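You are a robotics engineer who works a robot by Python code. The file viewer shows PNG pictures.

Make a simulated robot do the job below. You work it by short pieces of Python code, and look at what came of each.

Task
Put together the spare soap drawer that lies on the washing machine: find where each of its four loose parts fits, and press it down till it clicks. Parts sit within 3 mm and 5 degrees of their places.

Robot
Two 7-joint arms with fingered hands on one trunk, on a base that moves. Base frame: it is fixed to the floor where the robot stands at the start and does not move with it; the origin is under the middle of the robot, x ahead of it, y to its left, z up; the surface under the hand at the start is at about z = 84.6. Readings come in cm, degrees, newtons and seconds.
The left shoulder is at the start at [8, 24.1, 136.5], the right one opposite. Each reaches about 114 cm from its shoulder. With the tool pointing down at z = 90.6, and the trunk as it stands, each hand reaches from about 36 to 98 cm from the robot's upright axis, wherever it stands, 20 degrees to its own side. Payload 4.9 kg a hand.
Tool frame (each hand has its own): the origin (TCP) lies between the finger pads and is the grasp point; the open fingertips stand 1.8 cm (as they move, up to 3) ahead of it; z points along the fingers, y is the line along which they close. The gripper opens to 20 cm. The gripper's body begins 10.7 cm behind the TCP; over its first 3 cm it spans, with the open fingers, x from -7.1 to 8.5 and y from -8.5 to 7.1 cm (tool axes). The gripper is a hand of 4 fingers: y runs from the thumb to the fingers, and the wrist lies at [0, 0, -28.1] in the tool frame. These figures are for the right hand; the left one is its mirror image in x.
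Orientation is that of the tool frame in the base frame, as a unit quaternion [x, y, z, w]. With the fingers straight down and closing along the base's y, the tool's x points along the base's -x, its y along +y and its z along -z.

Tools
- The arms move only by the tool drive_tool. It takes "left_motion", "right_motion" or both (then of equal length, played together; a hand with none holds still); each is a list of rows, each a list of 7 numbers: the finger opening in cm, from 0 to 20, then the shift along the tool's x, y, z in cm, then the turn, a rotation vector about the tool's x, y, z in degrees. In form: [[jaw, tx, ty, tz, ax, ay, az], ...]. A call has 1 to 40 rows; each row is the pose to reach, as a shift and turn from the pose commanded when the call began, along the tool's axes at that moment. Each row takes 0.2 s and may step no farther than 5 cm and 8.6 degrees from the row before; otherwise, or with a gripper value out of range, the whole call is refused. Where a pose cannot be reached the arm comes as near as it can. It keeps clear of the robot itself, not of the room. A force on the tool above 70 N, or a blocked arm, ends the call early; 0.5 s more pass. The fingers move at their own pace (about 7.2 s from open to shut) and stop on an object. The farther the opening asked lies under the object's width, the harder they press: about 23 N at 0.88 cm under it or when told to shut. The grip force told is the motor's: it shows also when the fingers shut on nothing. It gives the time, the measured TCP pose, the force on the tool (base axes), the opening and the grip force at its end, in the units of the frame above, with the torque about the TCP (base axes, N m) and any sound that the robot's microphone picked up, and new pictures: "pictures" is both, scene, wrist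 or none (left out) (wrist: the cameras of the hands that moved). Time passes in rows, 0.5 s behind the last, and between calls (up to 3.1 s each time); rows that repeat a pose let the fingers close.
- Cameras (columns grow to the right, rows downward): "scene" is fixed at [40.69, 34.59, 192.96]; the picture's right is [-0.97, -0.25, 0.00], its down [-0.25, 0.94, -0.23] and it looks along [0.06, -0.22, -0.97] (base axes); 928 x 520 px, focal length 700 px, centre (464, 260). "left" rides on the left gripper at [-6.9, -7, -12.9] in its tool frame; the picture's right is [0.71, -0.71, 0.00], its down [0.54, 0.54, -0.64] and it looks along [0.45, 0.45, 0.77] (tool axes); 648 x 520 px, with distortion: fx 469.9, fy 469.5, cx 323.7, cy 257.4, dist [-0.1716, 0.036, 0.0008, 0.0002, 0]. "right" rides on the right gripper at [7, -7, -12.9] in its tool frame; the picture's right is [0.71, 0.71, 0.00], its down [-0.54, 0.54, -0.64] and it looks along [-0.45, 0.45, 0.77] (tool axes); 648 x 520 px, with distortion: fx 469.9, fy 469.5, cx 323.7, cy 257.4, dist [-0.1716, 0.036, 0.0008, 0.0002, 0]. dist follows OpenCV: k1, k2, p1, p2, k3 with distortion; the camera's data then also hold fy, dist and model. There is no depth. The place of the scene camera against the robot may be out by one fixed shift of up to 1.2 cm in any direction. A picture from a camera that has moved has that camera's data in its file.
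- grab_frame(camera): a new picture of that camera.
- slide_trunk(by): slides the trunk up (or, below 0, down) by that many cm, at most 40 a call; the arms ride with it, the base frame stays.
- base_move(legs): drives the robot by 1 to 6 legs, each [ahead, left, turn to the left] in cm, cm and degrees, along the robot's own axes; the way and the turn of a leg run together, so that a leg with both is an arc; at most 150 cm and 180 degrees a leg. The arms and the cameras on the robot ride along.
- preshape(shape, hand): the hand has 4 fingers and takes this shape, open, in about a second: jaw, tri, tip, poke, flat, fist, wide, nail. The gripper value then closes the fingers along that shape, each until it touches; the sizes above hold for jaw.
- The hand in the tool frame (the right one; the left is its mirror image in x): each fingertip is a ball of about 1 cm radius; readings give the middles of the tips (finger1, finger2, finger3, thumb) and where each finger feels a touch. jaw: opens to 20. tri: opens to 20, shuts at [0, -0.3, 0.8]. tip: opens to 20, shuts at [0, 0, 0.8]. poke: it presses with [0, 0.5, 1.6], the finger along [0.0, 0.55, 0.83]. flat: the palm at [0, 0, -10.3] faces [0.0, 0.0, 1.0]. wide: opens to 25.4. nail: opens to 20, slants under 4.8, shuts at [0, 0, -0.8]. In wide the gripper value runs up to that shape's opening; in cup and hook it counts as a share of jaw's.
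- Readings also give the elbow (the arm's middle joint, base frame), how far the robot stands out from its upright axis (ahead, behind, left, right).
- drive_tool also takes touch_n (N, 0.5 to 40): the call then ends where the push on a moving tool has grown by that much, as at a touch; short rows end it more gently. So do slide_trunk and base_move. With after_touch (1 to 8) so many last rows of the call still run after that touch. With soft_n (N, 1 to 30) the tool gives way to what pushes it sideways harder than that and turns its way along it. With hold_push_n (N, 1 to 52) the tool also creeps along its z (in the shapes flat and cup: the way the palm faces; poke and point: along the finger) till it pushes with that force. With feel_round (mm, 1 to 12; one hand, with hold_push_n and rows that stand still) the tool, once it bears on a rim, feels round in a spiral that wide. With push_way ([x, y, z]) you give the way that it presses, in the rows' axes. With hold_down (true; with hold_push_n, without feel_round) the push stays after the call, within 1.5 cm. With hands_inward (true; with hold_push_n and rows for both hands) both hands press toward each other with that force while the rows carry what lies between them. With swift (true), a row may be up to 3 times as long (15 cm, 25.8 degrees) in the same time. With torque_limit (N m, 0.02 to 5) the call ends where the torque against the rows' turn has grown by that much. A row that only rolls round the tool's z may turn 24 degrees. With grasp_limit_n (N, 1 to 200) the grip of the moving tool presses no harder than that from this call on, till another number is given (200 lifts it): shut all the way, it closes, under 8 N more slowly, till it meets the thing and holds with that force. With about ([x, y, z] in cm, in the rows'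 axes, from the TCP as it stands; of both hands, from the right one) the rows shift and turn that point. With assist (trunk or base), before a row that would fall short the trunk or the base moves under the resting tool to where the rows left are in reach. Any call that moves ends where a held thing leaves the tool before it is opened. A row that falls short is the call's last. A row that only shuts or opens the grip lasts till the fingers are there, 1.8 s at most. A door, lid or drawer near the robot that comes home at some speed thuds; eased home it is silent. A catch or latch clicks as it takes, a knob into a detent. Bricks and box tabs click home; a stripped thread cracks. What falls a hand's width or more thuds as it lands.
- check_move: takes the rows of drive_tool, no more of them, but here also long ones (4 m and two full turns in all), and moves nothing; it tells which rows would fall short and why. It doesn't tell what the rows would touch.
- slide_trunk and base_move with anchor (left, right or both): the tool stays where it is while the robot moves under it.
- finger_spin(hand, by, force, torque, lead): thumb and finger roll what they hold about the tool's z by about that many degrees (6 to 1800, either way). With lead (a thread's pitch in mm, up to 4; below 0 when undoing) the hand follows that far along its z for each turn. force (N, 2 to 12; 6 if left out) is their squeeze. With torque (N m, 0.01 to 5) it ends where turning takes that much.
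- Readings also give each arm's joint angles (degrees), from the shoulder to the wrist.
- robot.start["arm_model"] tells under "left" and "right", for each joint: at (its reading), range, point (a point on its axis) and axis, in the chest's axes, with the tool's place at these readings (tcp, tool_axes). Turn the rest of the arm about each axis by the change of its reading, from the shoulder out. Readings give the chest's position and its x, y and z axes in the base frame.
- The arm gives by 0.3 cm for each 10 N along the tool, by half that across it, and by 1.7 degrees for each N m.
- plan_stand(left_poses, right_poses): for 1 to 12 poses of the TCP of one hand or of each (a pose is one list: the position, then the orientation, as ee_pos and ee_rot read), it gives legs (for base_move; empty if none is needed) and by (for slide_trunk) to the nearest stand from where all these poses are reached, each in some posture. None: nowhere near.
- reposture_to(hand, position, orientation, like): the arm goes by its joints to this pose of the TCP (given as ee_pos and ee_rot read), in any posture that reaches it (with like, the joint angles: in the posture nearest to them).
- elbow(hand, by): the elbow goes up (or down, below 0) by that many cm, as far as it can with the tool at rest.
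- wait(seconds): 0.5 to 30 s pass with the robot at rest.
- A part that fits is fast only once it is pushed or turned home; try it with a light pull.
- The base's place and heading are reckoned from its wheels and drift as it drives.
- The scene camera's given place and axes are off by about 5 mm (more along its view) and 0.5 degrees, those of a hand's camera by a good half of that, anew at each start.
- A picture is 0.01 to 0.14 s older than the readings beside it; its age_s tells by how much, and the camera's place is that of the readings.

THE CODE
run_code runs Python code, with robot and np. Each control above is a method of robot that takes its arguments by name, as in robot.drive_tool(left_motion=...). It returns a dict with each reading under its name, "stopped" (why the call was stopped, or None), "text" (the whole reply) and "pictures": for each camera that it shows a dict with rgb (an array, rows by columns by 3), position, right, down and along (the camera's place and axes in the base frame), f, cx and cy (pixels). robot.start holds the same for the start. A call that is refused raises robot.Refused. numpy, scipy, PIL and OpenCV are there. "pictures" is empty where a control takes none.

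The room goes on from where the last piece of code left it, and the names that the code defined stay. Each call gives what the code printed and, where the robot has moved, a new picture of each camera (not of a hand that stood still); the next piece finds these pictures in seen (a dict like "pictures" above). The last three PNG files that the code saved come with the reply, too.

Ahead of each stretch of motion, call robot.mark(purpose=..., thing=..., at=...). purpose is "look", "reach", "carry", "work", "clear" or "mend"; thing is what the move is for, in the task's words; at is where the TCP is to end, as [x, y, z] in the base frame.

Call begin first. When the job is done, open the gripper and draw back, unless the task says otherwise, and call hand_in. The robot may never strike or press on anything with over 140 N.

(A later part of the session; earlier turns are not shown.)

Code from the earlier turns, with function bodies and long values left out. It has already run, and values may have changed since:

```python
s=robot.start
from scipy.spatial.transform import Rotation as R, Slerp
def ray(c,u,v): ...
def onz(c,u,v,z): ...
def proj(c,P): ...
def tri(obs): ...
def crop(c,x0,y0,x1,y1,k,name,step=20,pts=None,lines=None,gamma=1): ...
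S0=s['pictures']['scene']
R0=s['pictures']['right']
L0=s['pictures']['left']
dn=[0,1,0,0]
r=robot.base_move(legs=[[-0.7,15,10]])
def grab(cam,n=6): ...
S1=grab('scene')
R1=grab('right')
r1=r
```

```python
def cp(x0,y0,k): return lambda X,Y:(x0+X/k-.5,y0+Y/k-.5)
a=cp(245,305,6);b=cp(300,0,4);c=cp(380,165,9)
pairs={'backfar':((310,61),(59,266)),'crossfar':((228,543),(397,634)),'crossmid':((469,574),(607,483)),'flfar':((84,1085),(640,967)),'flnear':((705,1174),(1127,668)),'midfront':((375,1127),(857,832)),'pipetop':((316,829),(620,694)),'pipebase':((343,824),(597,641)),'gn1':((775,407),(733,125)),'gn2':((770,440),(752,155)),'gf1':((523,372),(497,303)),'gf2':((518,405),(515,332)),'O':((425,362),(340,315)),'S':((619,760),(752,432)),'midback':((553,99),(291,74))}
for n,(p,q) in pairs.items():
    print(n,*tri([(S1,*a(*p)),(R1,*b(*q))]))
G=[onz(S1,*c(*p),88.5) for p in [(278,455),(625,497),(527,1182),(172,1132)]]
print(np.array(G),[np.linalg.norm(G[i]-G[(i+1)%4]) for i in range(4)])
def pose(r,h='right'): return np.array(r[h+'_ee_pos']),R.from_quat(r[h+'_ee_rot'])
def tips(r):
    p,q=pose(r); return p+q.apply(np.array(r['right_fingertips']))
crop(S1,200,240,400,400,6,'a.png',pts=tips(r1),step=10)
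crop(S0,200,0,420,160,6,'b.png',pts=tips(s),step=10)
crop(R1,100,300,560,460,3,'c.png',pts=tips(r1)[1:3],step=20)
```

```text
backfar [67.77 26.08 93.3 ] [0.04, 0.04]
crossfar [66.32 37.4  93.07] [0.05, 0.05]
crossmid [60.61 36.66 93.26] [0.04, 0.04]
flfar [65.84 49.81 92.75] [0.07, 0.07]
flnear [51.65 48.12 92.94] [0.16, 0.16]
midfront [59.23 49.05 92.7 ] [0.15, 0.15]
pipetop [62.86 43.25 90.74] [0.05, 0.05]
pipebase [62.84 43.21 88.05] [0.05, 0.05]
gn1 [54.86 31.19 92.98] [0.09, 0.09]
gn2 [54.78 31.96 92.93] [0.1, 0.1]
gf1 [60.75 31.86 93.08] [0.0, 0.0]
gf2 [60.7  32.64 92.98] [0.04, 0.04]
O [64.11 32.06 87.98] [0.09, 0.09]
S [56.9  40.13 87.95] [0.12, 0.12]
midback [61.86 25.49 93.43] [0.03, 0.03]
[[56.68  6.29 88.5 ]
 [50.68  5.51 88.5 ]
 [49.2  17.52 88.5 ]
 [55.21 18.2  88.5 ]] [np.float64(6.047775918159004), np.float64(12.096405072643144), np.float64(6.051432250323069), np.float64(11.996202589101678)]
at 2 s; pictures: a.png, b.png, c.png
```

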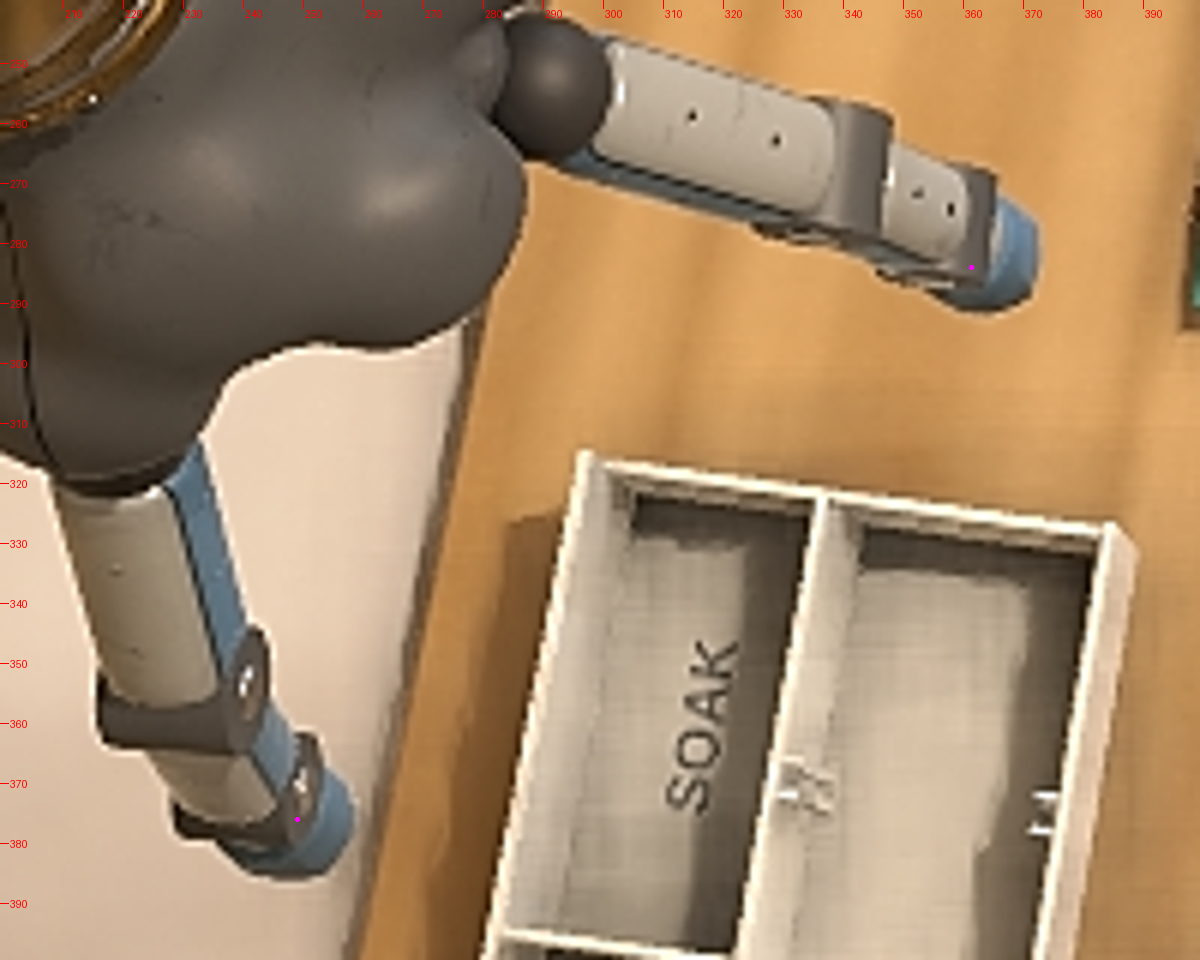

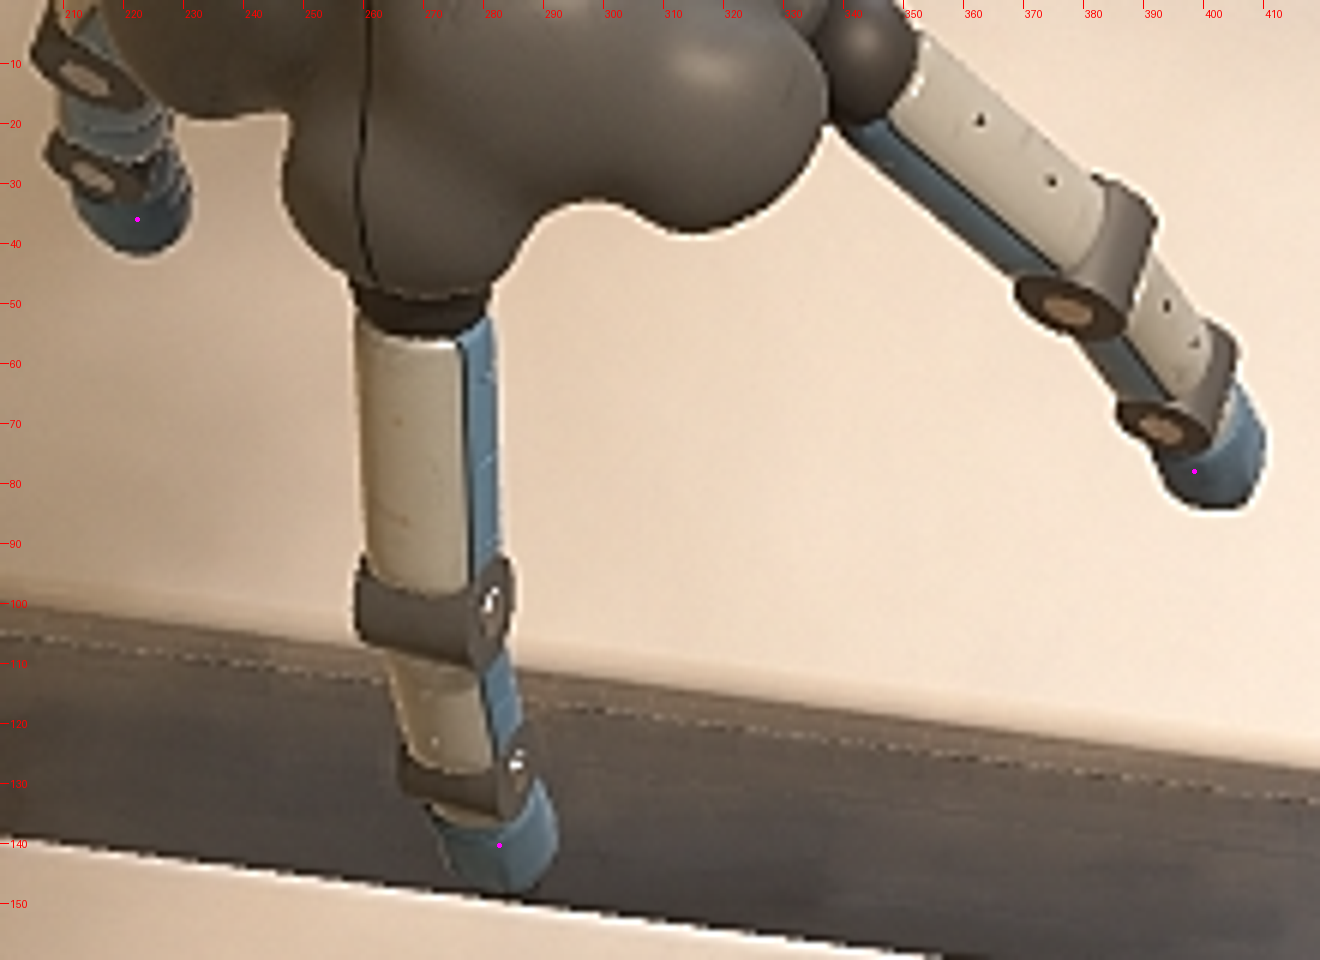

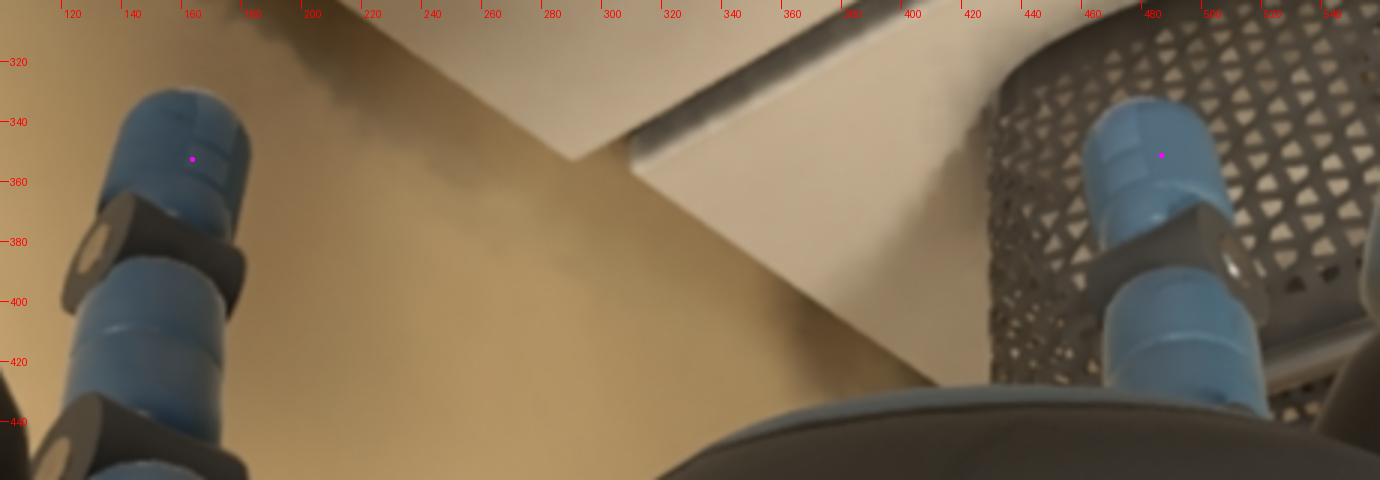

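```python
def Rz(a): return R.from_euler('z',a,degrees=True)
DOWN=R.from_quat([0,1,0,0])
def ori(yaw): return Rz(yaw)*DOWN
ST={'r':r1,'p':pose(r1)[0],'q':pose(r1)[1],'g':20}
LOG=[]
def show(r):
    p,q=pose(r)
    print('t',r['time_s'],'pos',p,'rot',(q*DOWN.inv()).as_euler('ZYX',degrees=True),'F',r['right_contact_force'],'T',r['right_wrist_torque'],'w',r['right_grip_width'],'gf',r['right_gripper_force'],'stop',r['stopped'])
    skip=('left_','time_s','right_ee','right_contact_force:','right_wrist_torque:','right_grip','trunk','robot x','stands','chest axes','right_shape')
    for l in r['text'].split('\n'):
        if not l.startswith(skip): print('   ',l)
def upd(r,p=None,q=None):
    ST['r']=r;LOG.append(r)
    if p is None or r['stopped']: p,q=pose(r)
    ST['p']=np.array(p,float);ST['q']=q; show(r); return r
def rows_for(P,Q,Gs):
    p0,q0=ST['p'],ST['q']
    return [[float(g)]+[float(x) for x in q0.inv().apply(p-p0)]+[float(x) for x in (q0.inv()*q).as_rotvec(degrees=True)] for p,q,g in zip(P,Q,Gs)]
def path(way,q,n,turn=(0,1)):
    W=np.array([ST['p']]+[np.array(w,float) for w in way])
    for _ in range(4):
        if len(W)<3:break
        N=[W[0]]
        for i in range(len(W)-1):
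            if i>0:N.append(.75*W[i]+.25*W[i+1])
            if i<len(W)-2:N.append(.25*W[i]+.75*W[i+1])
        W=np.array(N+[W[-1]])
    d=np.r_[0,np.cumsum(np.linalg.norm(np.diff(W,axis=0),axis=1))]+np.arange(len(W))*1e-9
    t=np.arange(1,n+1)/n; u=t*t*(3-2*t)
    P=np.stack([np.interp(u*d[-1],d,W[:,i]) for i in range(3)],1)
    v=np.clip((t-turn[0])/(turn[1]-turn[0]),0,1); v=v*v*(3-2*v)
    Q=Slerp([0,1],R.concatenate([ST['q'],q]))(v)
    return P,Q
def go(way,q=None,g=None,n=10,turn=(0,1),check=False,**kw):
    if q is None:q=ST['q']
    if g is None:g=ST['g']
    P,Q=path(way,q,n,turn)
    Gs=list(g) if hasattr(g,'__len__') else [g]*n
    rows=rows_for(P,Q,Gs)
    if check:
        print(robot.check_move(right_motion=rows)['text']); return P
    ST['g']=Gs[-1]
    return upd(robot.drive_tool(right_motion=rows,**kw),P[-1],q)
V={'S1':S1,'R1':R1,'R0':R0}; R1['r']=r1; R0['r']=s
def snap(name,n=4):
    V['R'+name]=grab('right',n);V['R'+name]['r']=ST['r']
    V['S'+name]=grab('scene',n);V['S'+name]['r']=ST['r']
    return V['R'+name],V['S'+name]
robot.mark(purpose="reach",thing="blue siphon cap",at=[72.5,3.3,90.5])
upd(robot.preshape(shape='tip',hand='right'))
snap('1b')
go([[72.5,3.3,106],[72.5,3.3,98]],ori(7),5,n=24,check=True)
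r=go([[72.5,3.3,106],[72.5,3.3,98]],ori(7),5,n=24)
```

```text
t 3.0 pos [ 65.98  24.9  118.39] rot [ 9.87  0.24 -0.09] F [-0.1, -1.1, -0.4] T [-0.01, 0.02, 0.01] w 19.99 gf 0.1 stop None
    right_fingertips: [[14.03, -0.05, -0.9], [0.09, 10.87, 0.78], [-14.17, -0.03, -0.85], [-0.02, -11.01, 0.71]]
    right_joint angles: [19.7, 79.0, -64.7, 93.7, 79.4, -115.5, -20.9]
    right_elbow: [54.07, -11.37, 129.94]
    chest position: [-1.33, 14.83, 136.45]
every row is in reach
right fingertips at the last pose, as now bent (base frame): [[58.5, 1.5, 99.0], [71.2, 14.0, 97.3], [86.5, 5.0, 99.1], [73.9, -7.7, 97.3]]
t 8.8 pos [72.46  3.3  98.2 ] rot [ 7.11  0.12 -0.11] F [-0.5, -0.2, -0.3] T [0.03, -0.01, 0.04] w 4.89 gf 0.1 stop None
    right_fingertips: [[14.59, 0.01, -1.31], [0.03, 3.38, 0.75], [-14.61, 0.01, -1.27], [-0.05, -3.58, 0.95]]
    right_joint angles: [46.4, 78.8, -91.7, 96.3, 78.4, -89.6, -37.2]
    right_elbow: [47.62, -30.81, 127.52]
    right joints allow a turn about the tool's z of: [220.0, -130.0]
    chest position: [-1.41, 14.76, 136.34]
at 9 s; pictures: scene, right
```

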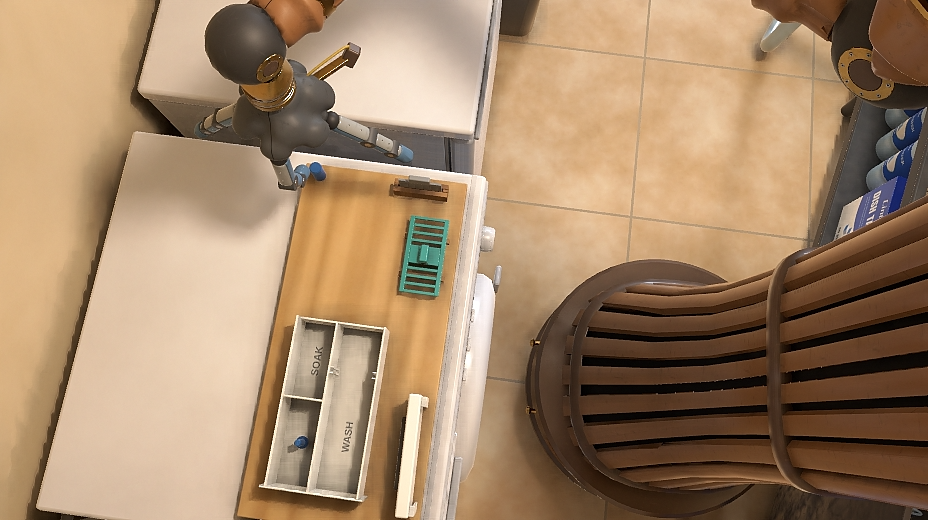

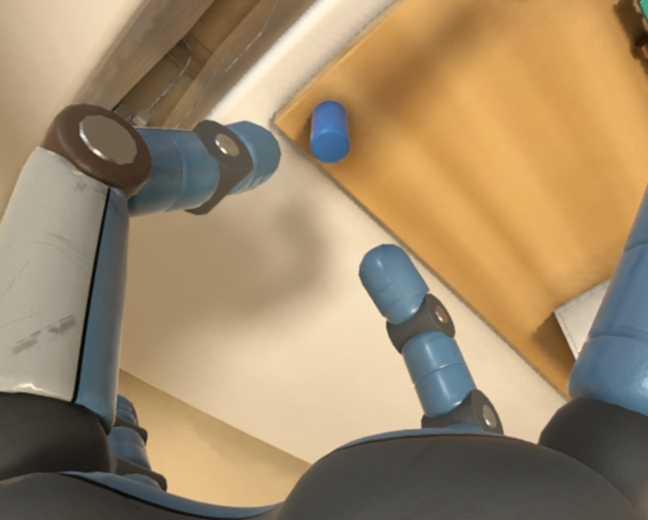

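```python
R2,S2=snap('2',6)
crop(R2,220,80,440,330,5,'a.png',pts=tips(r)[[1,3]],step=10)
crop(S2,180,20,430,210,5,'b.png',pts=tips(r),step=10)
crop(V['R1b'],440,0,648,200,5,'c.png',step=10)
```

```text
at 9 s; pictures: a.png, b.png, c.png
```

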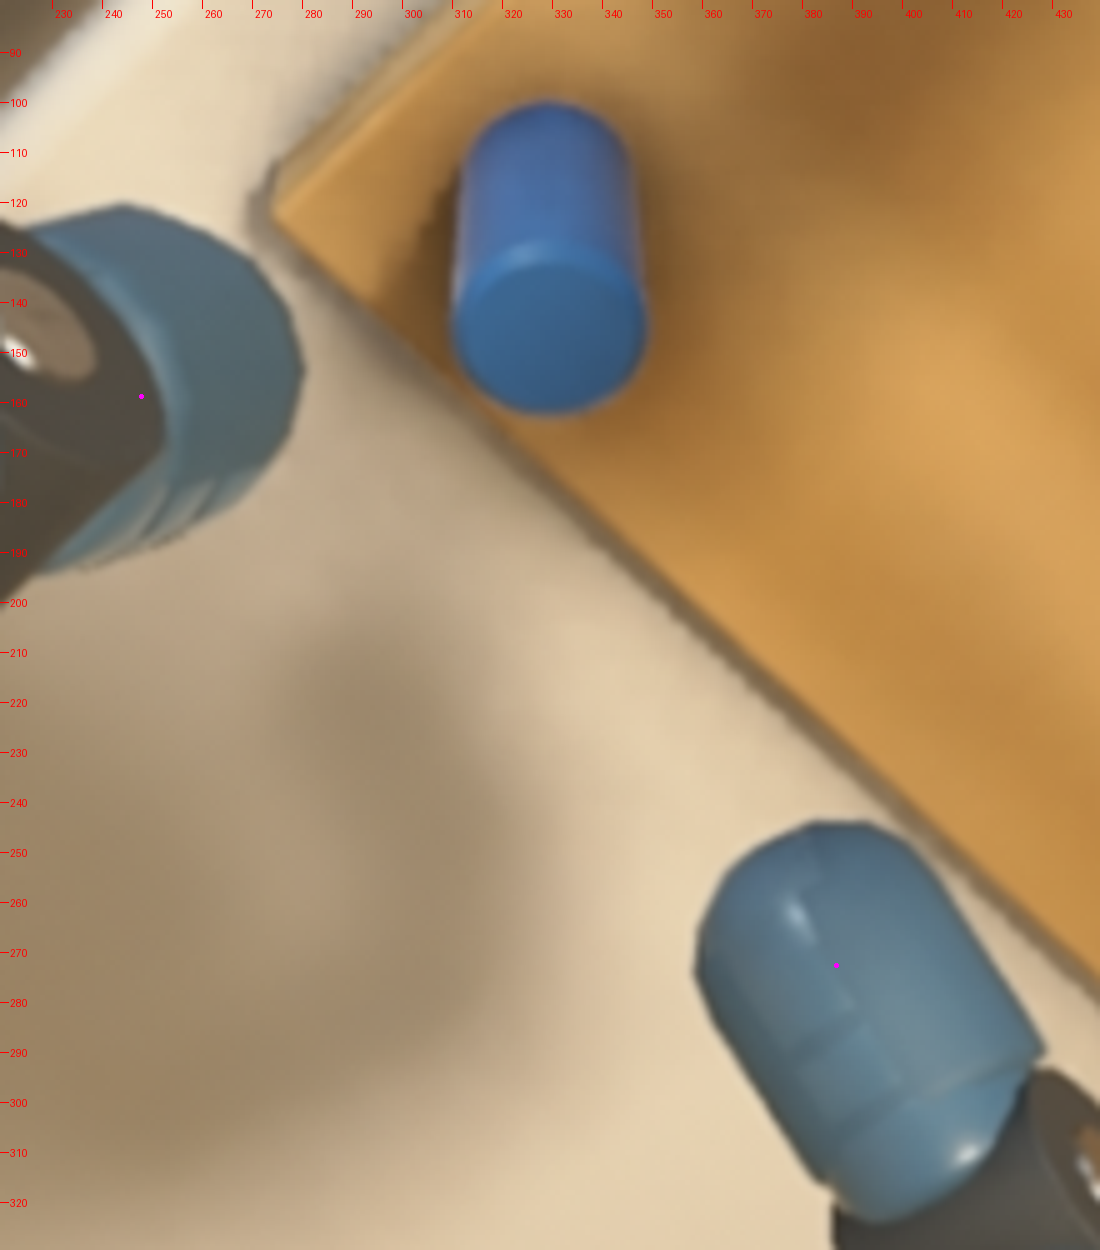

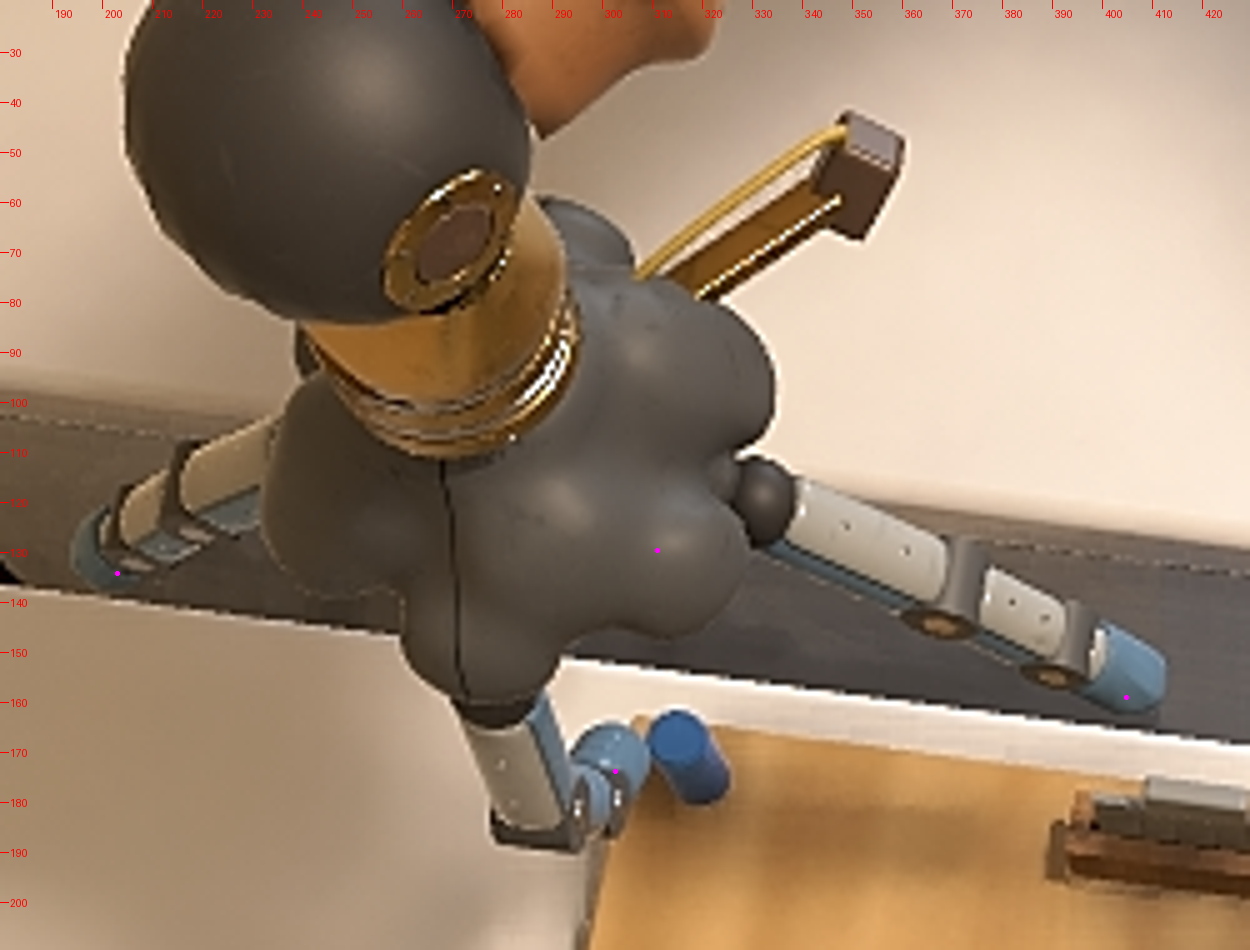

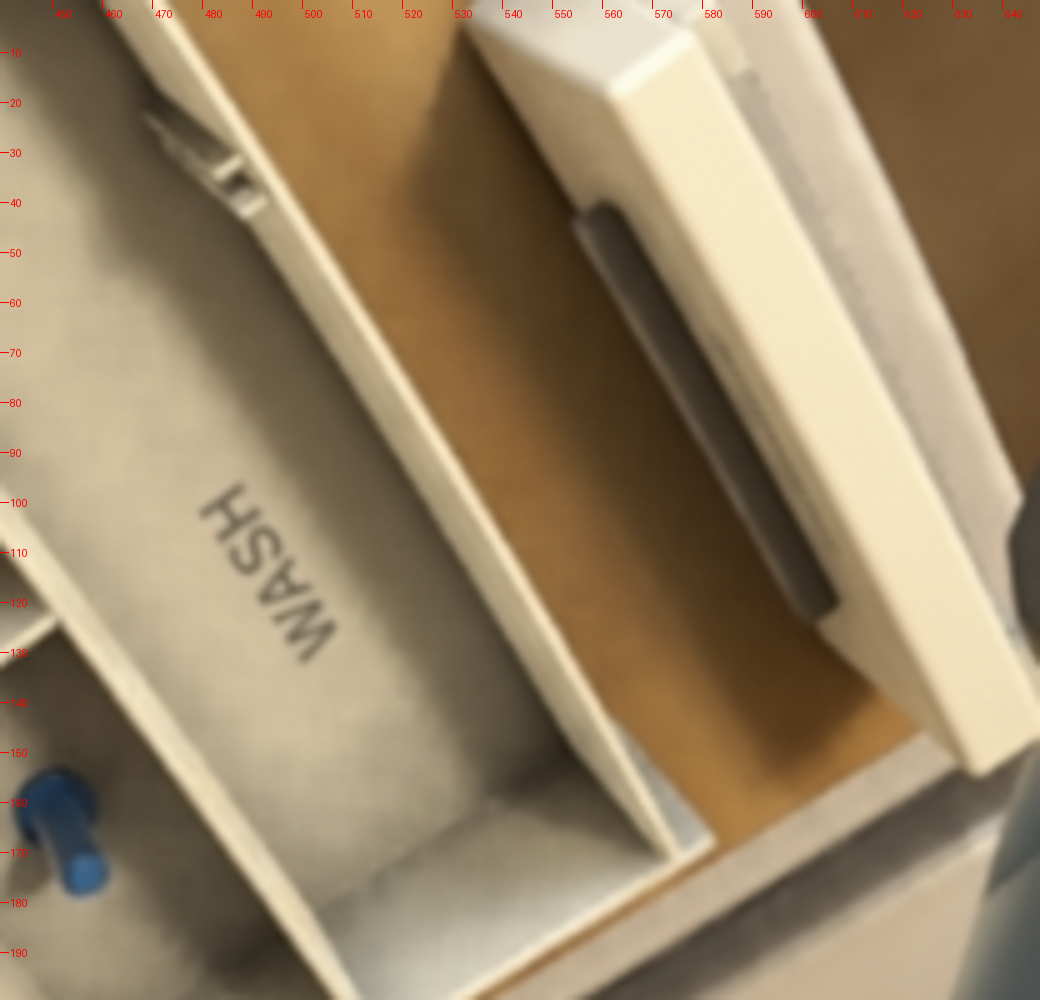

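```python
from scipy.optimize import least_squares
OBS=[]  # view, name, u, v, sigma
def add(view,f,d,sg=0.6):
    for n,p in d.items(): OBS.append((view,n,*f(*p),sg))
idf=lambda u,v:(u,v)
add('S',a,{n:p[0] for n,p in pairs.items() if n not in('O','S')},.5)
add('R1',b,{n:p[1] for n,p in pairs.items() if n not in('O','S')},.7)
add('S',a,{'p1':(987,534),'p2':(1061,540),'p3':(980,1279),'p4':(900,1274),'backnearbot':(868,160),'backnear':(848,133)},.5)
add('R1b',cp(440,0,5),{'p1':(612,95),'p2':(692,37),'p4':(976,777),'flnear':(715,838),'pipetop':(84,873),'pipebase':(56,807)},.7)
add('S',cp(180,20,5),{'captop':(679,737),'capbot':(702,776),'bc':(634,715)},.4)
add('R2',cp(220,80,5),{'captop':(549,338),'capbot':(548,181),'bc':(271,213)},.7)
add('R0',cp(280,0,3),{'captop':(167,317),'capbot':(163,274),'bc':(75,298),'backfarbot':(662,621),'backnearbot':(939,385),'backfar':(700,696),'g1':(641,15),'g4':(876,274)},.7)
add('R2',idf,{'backfarbot':(554,313)},1)
add('S',c,{'g1':(278,455),'g4':(172,1132)},.5)
add('S',idf,{'m1':(134,131.5),'m2':(37,510)},1)
add('R0',idf,{'m1':(156,254),'m2':(452,411)},1.5)
add('R1',idf,{'m2':(290.5,353)},1.5)
FT=[] # view, reading, finger index, u, v, sigma
FT+=[('S',r,0,406.5,155.5,1),('S',r,1,302.3,170.9,1),('S',r,2,200.7,130.1,1),('S',r1,0,363.2,282,1.3),('S',r1,1,248.8,376.5,1.3)]
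FT+=[('R2',r,1,387,271,2.5),('R2',r,3,245.5,155.5,3),('R1',r1,2,160,351,2),('R1',r1,1,483,354,2)]
def adj(c,dp,dr):
    c=dict(c);Q=R.from_rotvec(dr,degrees=True)
    c['position']=np.array(c['position'])+dp
    for k in('right','down','along'): c[k]=Q.apply(c[k])
    return c
CAL={'s':np.zeros(6),'h':np.zeros(6),'v':{}}
def cam(v,C=None,pv=True):
    C=C or CAL
    if v[0]=='S': return adj(V.get(v,S1),C['s'][:3],C['s'][3:])
    c=V[v];q=pose(c['r'])[1]
    e=C['v'].get(v,np.zeros(6))*pv
    return adj(c,q.apply(C['h'][:3])+e[:3],q.apply(C['h'][3:])+e[3:])
PT={}
SAMEZ=[['backfar','crossfar','crossmid','flfar','flnear','midfront','midback','backnear'],['p1','p2','p3','p4'],['bc','capbot','backfarbot','backnearbot'],['m1','m2'],['g1','g4']]
SAMEXY=[['captop','capbot'],['pipetop','pipebase'],['backfar','backfarbot'],['backnear','backnearbot']]
PRI=[('m1',2,84.6,.5)]
def BA(verbose=True):
    names=sorted({o[1] for o in OBS}); views=sorted({o[0] for o in OBS if o[0]!='S'})
    x0=[]
    for n in names:
        ob=[(cam(o[0]),o[2],o[3]) for o in OBS if o[1]==n]
        x0.append(PT[n] if n in PT else (tri(ob)[0] if len(ob)>1 else onz(*ob[0],92)))
    nv=len(views)
    def un(x): return {'s':x[:6],'h':x[6:12],'v':{v:x[12+6*i:18+6*i] for i,v in enumerate(views)}},dict(zip(names,x[12+6*nv:].reshape(-1,3)))
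    byv={v:[o for o in OBS if o[0]==v] for v in views+['S']}
    def f(x):
        C,P=un(x);res=[]
        for v,os_ in byv.items():
            A=np.array([o[2:] for o in os_])
            res+=list(((proj(cam(v,C),np.array([P[o[1]] for o in os_]))-A[:,:2])/A[:,2:]).ravel())
        for v,rr,i,u,w,sg in FT: res+=list((proj(cam(v,C,False),tips(rr)[i])[0]-[u,w])/sg)
        res+=list(C['s']/[.8,.8,1,.5,.5,.5])+list(C['h']/.3)
        for v in views: res+=list(C['v'][v]/([.3,.3,.07,.1,.1,.3] if v=='R0' else [.06]*3+[.1]*3))
        for g in SAMEZ:
            z=np.array([P[n][2] for n in g]);res+=list((z-z.mean())/.04)
        for g in SAMEXY: res+=list((P[g[0]]-P[g[1]])[:2]/.03)
        for n,i,m,sg in PRI: res.append((P[n][i]-m)/sg)
        return np.array(res)
    x0=np.r_[CAL['s'],CAL['h'],np.concatenate([CAL['v'].get(v,np.zeros(6)) for v in views]),np.ravel(x0)]
    so=least_squares(f,x0,loss='soft_l1',f_scale=2)
    C,P=un(so.x);CAL.update(C);PT.update(P)
    sd=un(np.sqrt(np.diag(np.linalg.pinv(so.jac.T@so.jac))))
    print('cost',so.cost,len(so.fun),len(x0));print('s',C['s'],sd[0]['s'],'\nh',C['h'],sd[0]['h'])
    for v in views:print(v,C['v'][v])
    for o in OBS:
        e=proj(cam(o[0]),P[o[1]])[0]-o[2:4]
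        if np.abs(e).max()>2*o[4]:print('  resid',o[:2],e)
    if verbose:
        for n in names:print(n,P[n],sd[1][n])
BA()
```

```text
cost 23.344341057888983 203 117
s [ 0.52  0.05 -0.86  0.09  0.2  -0.12] [0.31 0.31 0.36 0.2  0.21 0.16] 
h [-0.04  0.09  0.04  0.24 -0.17 -0.52] [0.09 0.09 0.1  0.19 0.18 0.19]
R0 [-0.16  0.31  0.01  0.    0.02 -0.06]
R1 [ 0.01 -0.01 -0.04 -0.06 -0.01  0.04]
R1b [ 0.02 -0.04  0.03 -0.   -0.03 -0.03]
R2 [-0.    0.02  0.    0.03 -0.01  0.01]
backfar [67.93 26.24 92.44] [0.1  0.1  0.19]
backfarbot [67.92 26.25 87.37] [0.1  0.1  0.17]
backnear [55.03 24.7  92.45] [0.11 0.1  0.19]
backnearbot [55.03 24.7  87.36] [0.11 0.1  0.17]
bc [75.03  2.15 87.35] [0.11 0.08 0.17]
capbot [72.41  3.63 87.36] [0.09 0.08 0.17]
captop [72.41  3.64 91.04] [0.09 0.08 0.17]
crossfar [66.39 37.57 92.46] [0.12 0.13 0.19]
crossmid [60.67 36.86 92.46] [0.12 0.13 0.19]
flfar [65.8  49.85 92.45] [0.15 0.18 0.19]
flnear [51.63 48.17 92.45] [0.15 0.17 0.19]
g1 [56.61  6.82 88.79] [0.1 0.1 0.2]
g4 [55.15 18.57 88.79] [0.11 0.11 0.2 ]
gf1 [60.82 32.   92.36] [0.11 0.12 0.29]
gf2 [60.77 32.79 92.29] [0.11 0.12 0.28]
gn1 [54.9  31.31 92.25] [0.11 0.12 0.27]
gn2 [54.82 32.08 92.23] [0.11 0.12 0.27]
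m1 [104.87   3.4   84.65] [0.29 0.19 0.32]
m2 [97.94 62.27 84.65] [0.32 0.31 0.32]
midback [61.99 25.62 92.45] [0.1  0.1  0.19]
midfront [59.2  49.05 92.45] [0.14 0.18 0.19]
p1 [49.19 32.97 93.51] [0.12 0.13 0.23]
p2 [47.63 32.73 93.51] [0.13 0.13 0.23]
p3 [45.01 48.63 93.5 ] [0.17 0.19 0.23]
p4 [46.76 48.93 93.49] [0.16 0.19 0.23]
pipebase [62.84 43.33 87.56] [0.13 0.16 0.27]
pipetop [62.84 43.33 90.35] [0.13 0.16 0.25]
at 9 s; pictures: none, as the robot has not moved
```

```python
qc=Rz(-3)*R.from_euler('y',11,degrees=True)*DOWN
PIN=np.array([0,0,.85])
def tcp(pinch,q): return np.array(pinch,float)-q.apply(PIN)
print('tab',[onz(cam('S'),*c(*p),94) for p in [(265,95),(452,115),(450,152),(262,128)]])
t=tcp([72.41,3.66,90.3],qc)
print(t,t+qc.apply([14.6,0,-1.3]),t+qc.apply([-14.6,0,-1.3]))
go([tcp([62.84,43.33,90.5],qc)],qc,3.4,n=24,check=True)
robot.mark(purpose="reach",thing="blue siphon cap",at=list(t))
r=go([t],qc,3.4,n=10,turn=(0,.7))
R3,S3=snap('3')
def circ(p,rad,n=24): 
    A=np.linspace(0,2*np.pi,n+1); return np.array(p)+rad*np.stack([np.cos(A),np.sin(A),0*A],1)
crop(cam('R3'),230,130,420,310,6,'a.png',pts=tips(r)[[1,3]],step=10,lines=[circ(PT['captop'],.8),circ(PT['capbot'],.95)])
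```

```text
tab [array([57.66,  2.33, 94.  ]), array([54.6 ,  1.89, 94.  ]), array([54.46,  2.51, 94.  ]), array([57.56,  2.89, 94.  ])]
[72.57  3.65 91.13] [58.51  4.39 95.2 ] [87.13  2.89 89.62]
every row is in reach
right fingertips at the last pose, as now bent (base frame): [[48.9, 44.0, 95.4], [63.0, 46.6, 90.6], [77.6, 42.5, 90.0], [62.7, 39.8, 90.5]]
t 11.1 pos [72.63  3.54 91.12] rot [-3.   11.13 -0.06] F [-2.1, -0.1, 0.1] T [-0.03, 0.01, 0.01] w 3.27 gf 0.1 stop None
    right_fingertips: [[14.59, 0.01, -1.31], [-0.02, 2.59, 0.76], [-14.61, 0.01, -1.27], [-0.01, -2.68, 0.74]]
    right_joint angles: [41.2, 73.9, -92.9, 81.8, 83.2, -91.3, -35.6]
    right_elbow: [49.02, -26.44, 123.93]
    right joints allow a turn about the tool's z of: [210.0, -130.0]
    chest position: [-1.4, 14.77, 136.32]
at 11 s; pictures: scene, right, a.png
```

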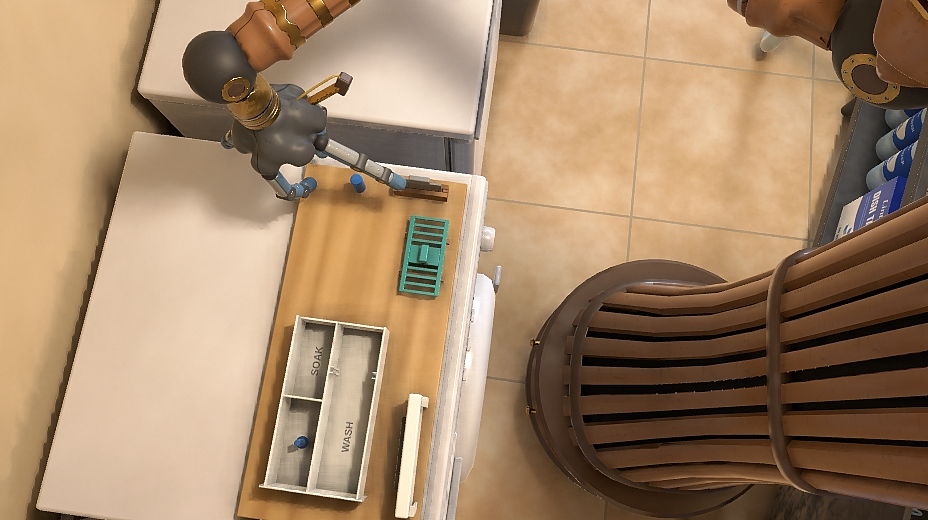

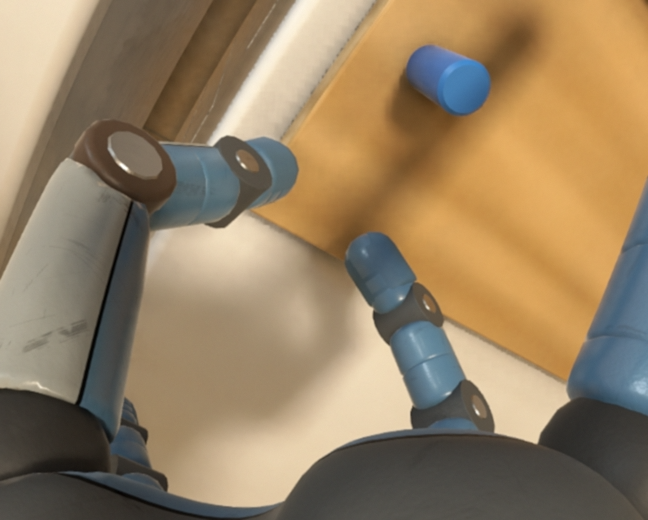

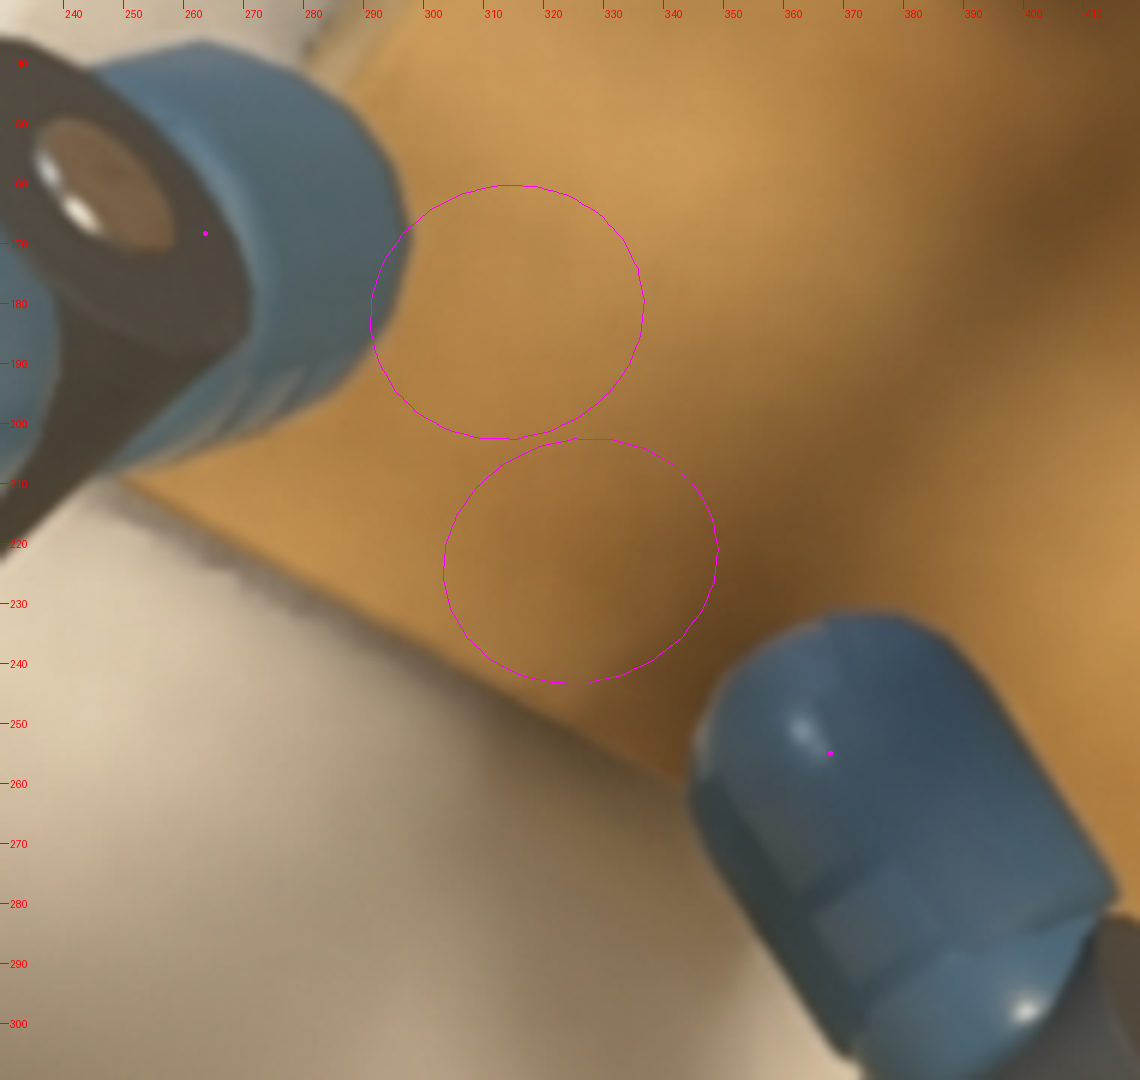

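```python
print(r['text'])
crop(cam('R3'),390,30,510,130,9,'a.png',step=10)
crop(S3,330,160,460,210,9,'b.png',step=10)
d=np.abs(S3['rgb']/S3['rgb'][330:500,60:200].mean()-S2['rgb']/S2['rgb'][330:500,60:200].mean())*600
crop(d,220,140,500,520,2.5,'c.png')
```

```text
time_s: 11.1
left_ee_pos: [18.05, 88.06, 119.63]
left_ee_rot: [-0.086, 0.996, -0.001, -0.001]
left_contact_force: [0.2, -0.7, -0.2]
left_wrist_torque: [0.01, 0.01, 0.0]
left_grip_width: 20.0
left_gripper_force: 0.1
left_shape: jaw
left_fingertips: [[-11.03, -0.05, 0.9], [-0.01, 10.99, 0.82], [11.07, -0.03, 0.85], [-0.01, -11.02, 0.78]]
left_joint angles: [4.9, 104.3, 84.2, 117.4, -105.2, -88.6, -32.8]
left_elbow: [42.37, 54.62, 147.59]
right_ee_pos: [72.63, 3.54, 91.12]
right_ee_rot: [0.026, 0.995, 0.002, -0.097]
right_contact_force: [-2.1, -0.1, 0.1]
right_wrist_torque: [-0.03, 0.01, 0.01]
right_grip_width: 3.27
right_gripper_force: 0.1
right_shape: tip
right_fingertips: [[14.59, 0.01, -1.31], [-0.02, 2.59, 0.76], [-14.61, 0.01, -1.27], [-0.01, -2.68, 0.74]]
right_joint angles: [41.2, 73.9, -92.9, 81.8, 83.2, -91.3, -35.6]
right_elbow: [49.02, -26.44, 123.93]
right joints allow a turn about the tool's z of: [210.0, -130.0]
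trunk travel left (down, up): [-38.3, 45.7]
robot x, y, heading: [-1.9, 14.49, 10.0]
stands out: [87.3, 30.0, 80.8, 57.7]
chest position: [-1.4, 14.77, 136.32]
chest axes: [[0.9851, 0.1718, -0.0048], [-0.1718, 0.9851, -0.0004], [0.0047, 0.0012, 1.0]]
at 11 s; pictures: a.png, b.png, c.png
```

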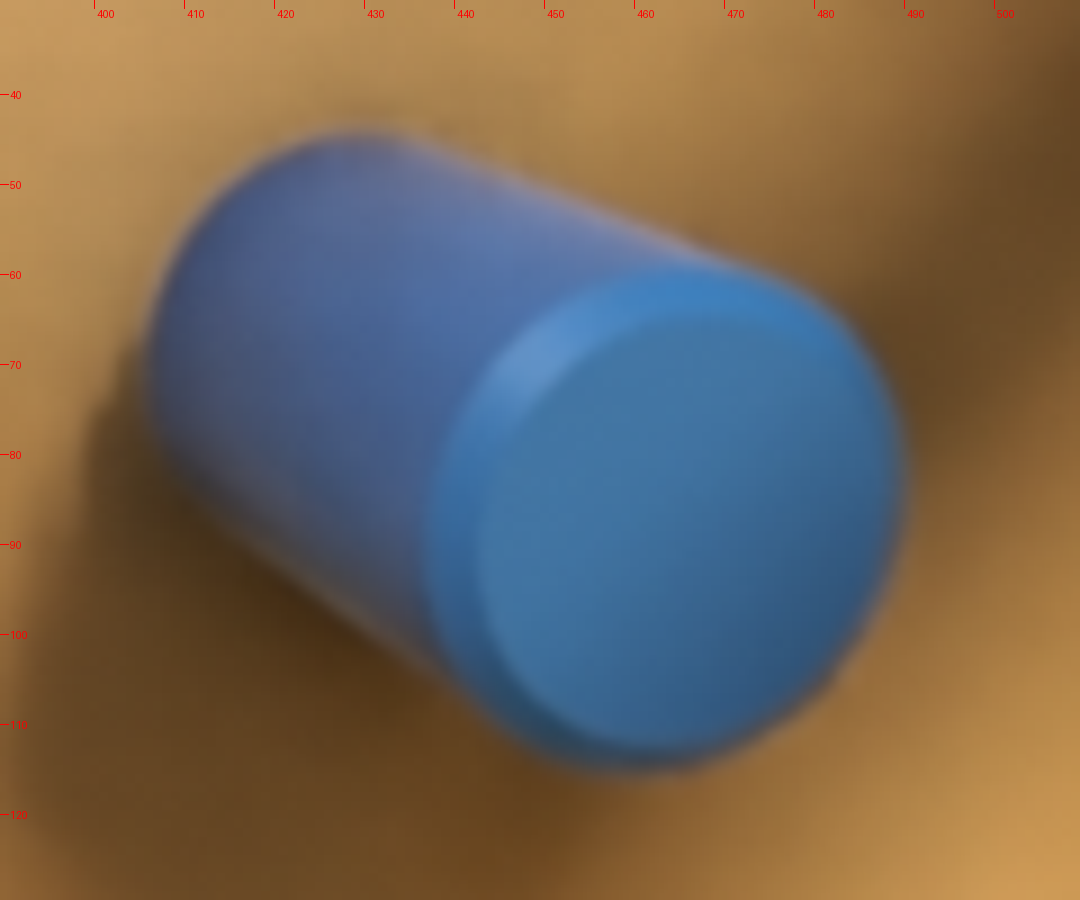

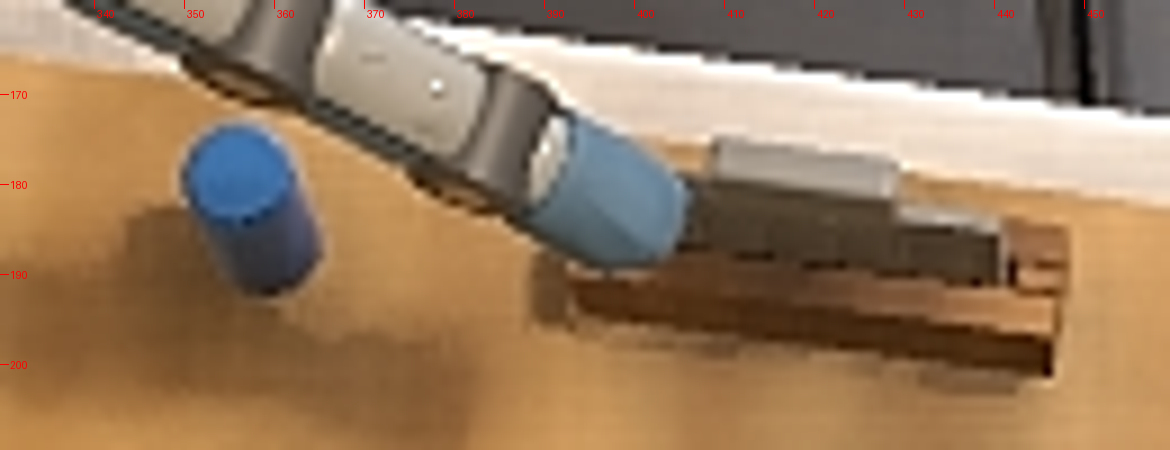

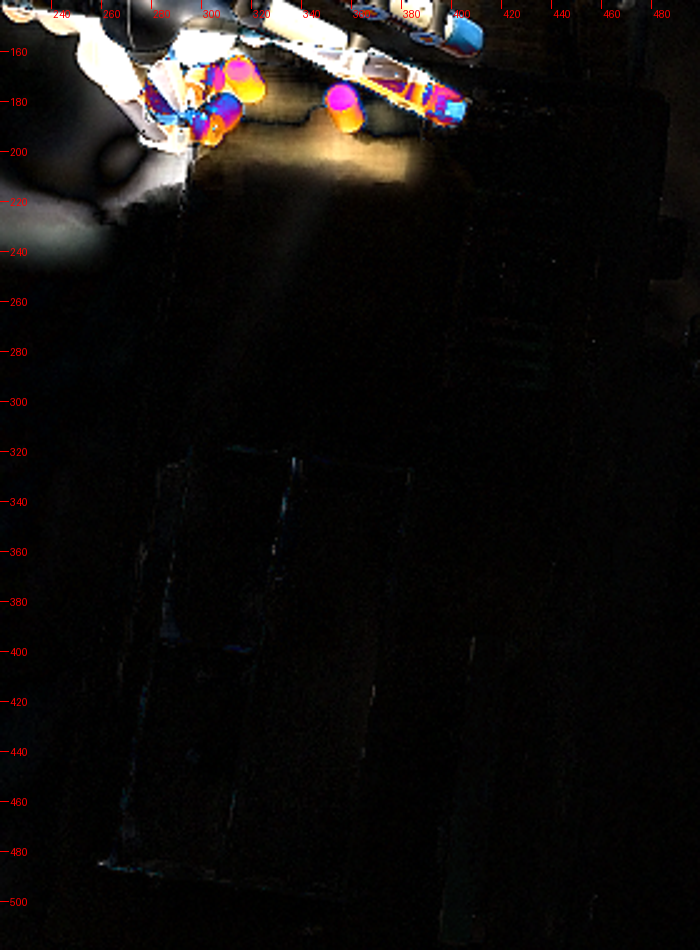

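```python
add('R3',cp(390,30,9),{'captop2':(687,533),'capbot2':(352,340)},.8)
add('S',cp(330,160,9),{'captop2':(238,170),'capbot2':(266,243)},.4)
SAMEXY.append(['captop2','capbot2']);SAMEZ.append(['captop','captop2']);SAMEZ[2].append('capbot2')
FT+=[('R3',r,1,371.5,259,2.5),('R3',r,3,264.5,170,3)]
BA(False)
for n in('captop2','capbot2','pipetop','pipebase'):print(n,PT[n])
print('stand bottom front',[onz(cam('S'),*c(*p),PT['bc'][2]) for p in [(127,268),(603,332)]])
for z in (89,89.3,89.6):print(z,[onz(cam('S'),*c(*p),z) for p in [(122,233),(603,294),(617,186),(140,115)]])
for z in (92.3,92.8):print(z,[onz(cam('S'),*c(*p),z) for p in [(168,131),(553,181)]])
for z in (93.5,94,94.5,95):print(z,np.mean([onz(cam('S'),*c(*p),z) for p in [(265,95),(452,115),(450,152),(262,128)]],0))
crop(cam('R3'),390,30,510,130,6,'a.png',step=10,lines=[circ(PT['captop2'],.8),circ(PT['capbot2'],.95),circ(PT['captop2']-[0,0,.2],.95)])
```

```text
cost 26.722251118166913 226 129
s [ 0.44  0.03 -0.89  0.09  0.14 -0.07] [0.29 0.3  0.35 0.2  0.19 0.16] 
h [-0.02  0.04  0.09  0.25 -0.28 -0.56] [0.08 0.08 0.09 0.17 0.17 0.19]
R0 [-0.14  0.3   0.   -0.    0.03 -0.06]
R1 [ 0.01 -0.   -0.05 -0.05 -0.01  0.04]
R1b [ 0.02 -0.04  0.03  0.   -0.03 -0.03]
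R2 [ 0.02  0.01 -0.    0.01 -0.04 -0.  ]
R3 [-0.05  0.    0.    0.01  0.03  0.01]
captop2 [65.95  3.88 90.92]
capbot2 [65.94  3.88 87.22]
pipetop [62.89 43.34 90.26]
pipebase [62.89 43.33 87.47]
stand bottom front [array([60.33,  3.77, 87.22]), array([51.99,  2.81, 87.22])]
89 [array([60.26,  3.71, 89.  ]), array([51.98,  2.69, 89.  ]), array([52.25,  0.75, 89.  ]), array([60.54,  1.57, 89.  ])]
89.3 [array([60.2,  3.8, 89.3]), array([51.95,  2.78, 89.3 ]), array([52.22,  0.84, 89.3 ]), array([60.49,  1.67, 89.3 ])]
89.6 [array([60.15,  3.89, 89.6 ]), array([51.92,  2.87, 89.6 ]), array([52.18,  0.94, 89.6 ]), array([60.43,  1.76, 89.6 ])]
92.3 [array([59.39,  2.78, 92.3 ]), array([52.95,  2.01, 92.3 ])]
92.8 [array([59.3 ,  2.94, 92.8 ]), array([52.89,  2.18, 92.8 ])]
93.5 [56.19  2.24 93.5 ]
94 [56.12  2.4  94.  ]
94.5 [56.04  2.57 94.5 ]
95 [55.96  2.73 95.  ]
at 11 s; pictures: a.png
```

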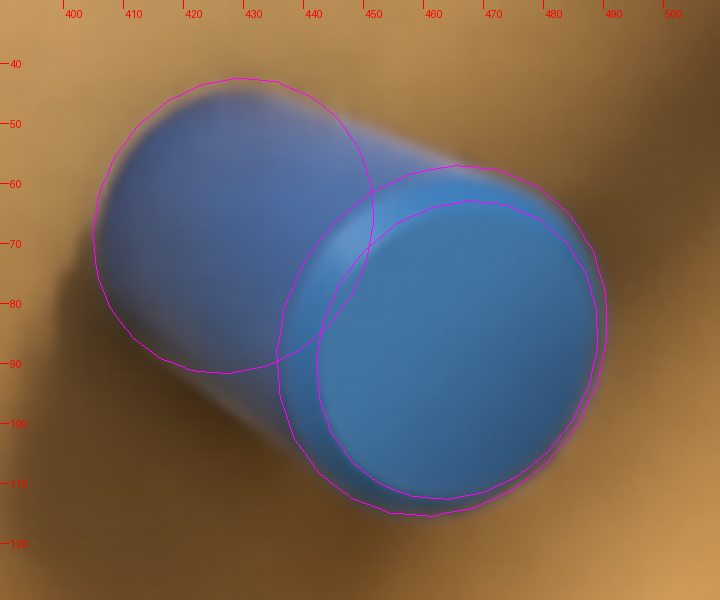

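```python
t=tcp([65.95,3.93,90.2],qc)
robot.mark(purpose="reach",thing="blue siphon cap",at=list(t))
r=go([t],qc,3.4,n=8)
R4,S4=snap('4')
crop(cam('R4'),230,130,420,310,6,'a.png',pts=tips(r)[[1,3]],step=10,lines=[circ(PT['captop2'],.75),circ(PT['capbot2'],.9)])
print(tips(r)[[1,3]].mean(0))
```

```text
t 13.0 pos [66.19  3.63 91.1 ] rot [-3.13 10.9  -0.18] F [-0.3, 0.0, 0.1] T [-0.02, -0.05, -0.03] w 3.27 gf 0.0 stop None
    right_fingertips: [[14.59, 0.01, -1.31], [-0.02, 2.59, 0.76], [-14.61, 0.01, -1.27], [-0.01, -2.68, 0.74]]
    right_joint angles: [46.8, 72.5, -95.1, 94.8, 81.6, -91.6, -27.9]
    right_elbow: [46.3, -30.02, 122.96]
    right joints allow a turn about the tool's z of: [210.0, -140.0]
    chest position: [-1.43, 14.75, 136.31]
[66.06  3.59 90.36]
at 13 s; pictures: scene, right, a.png
```

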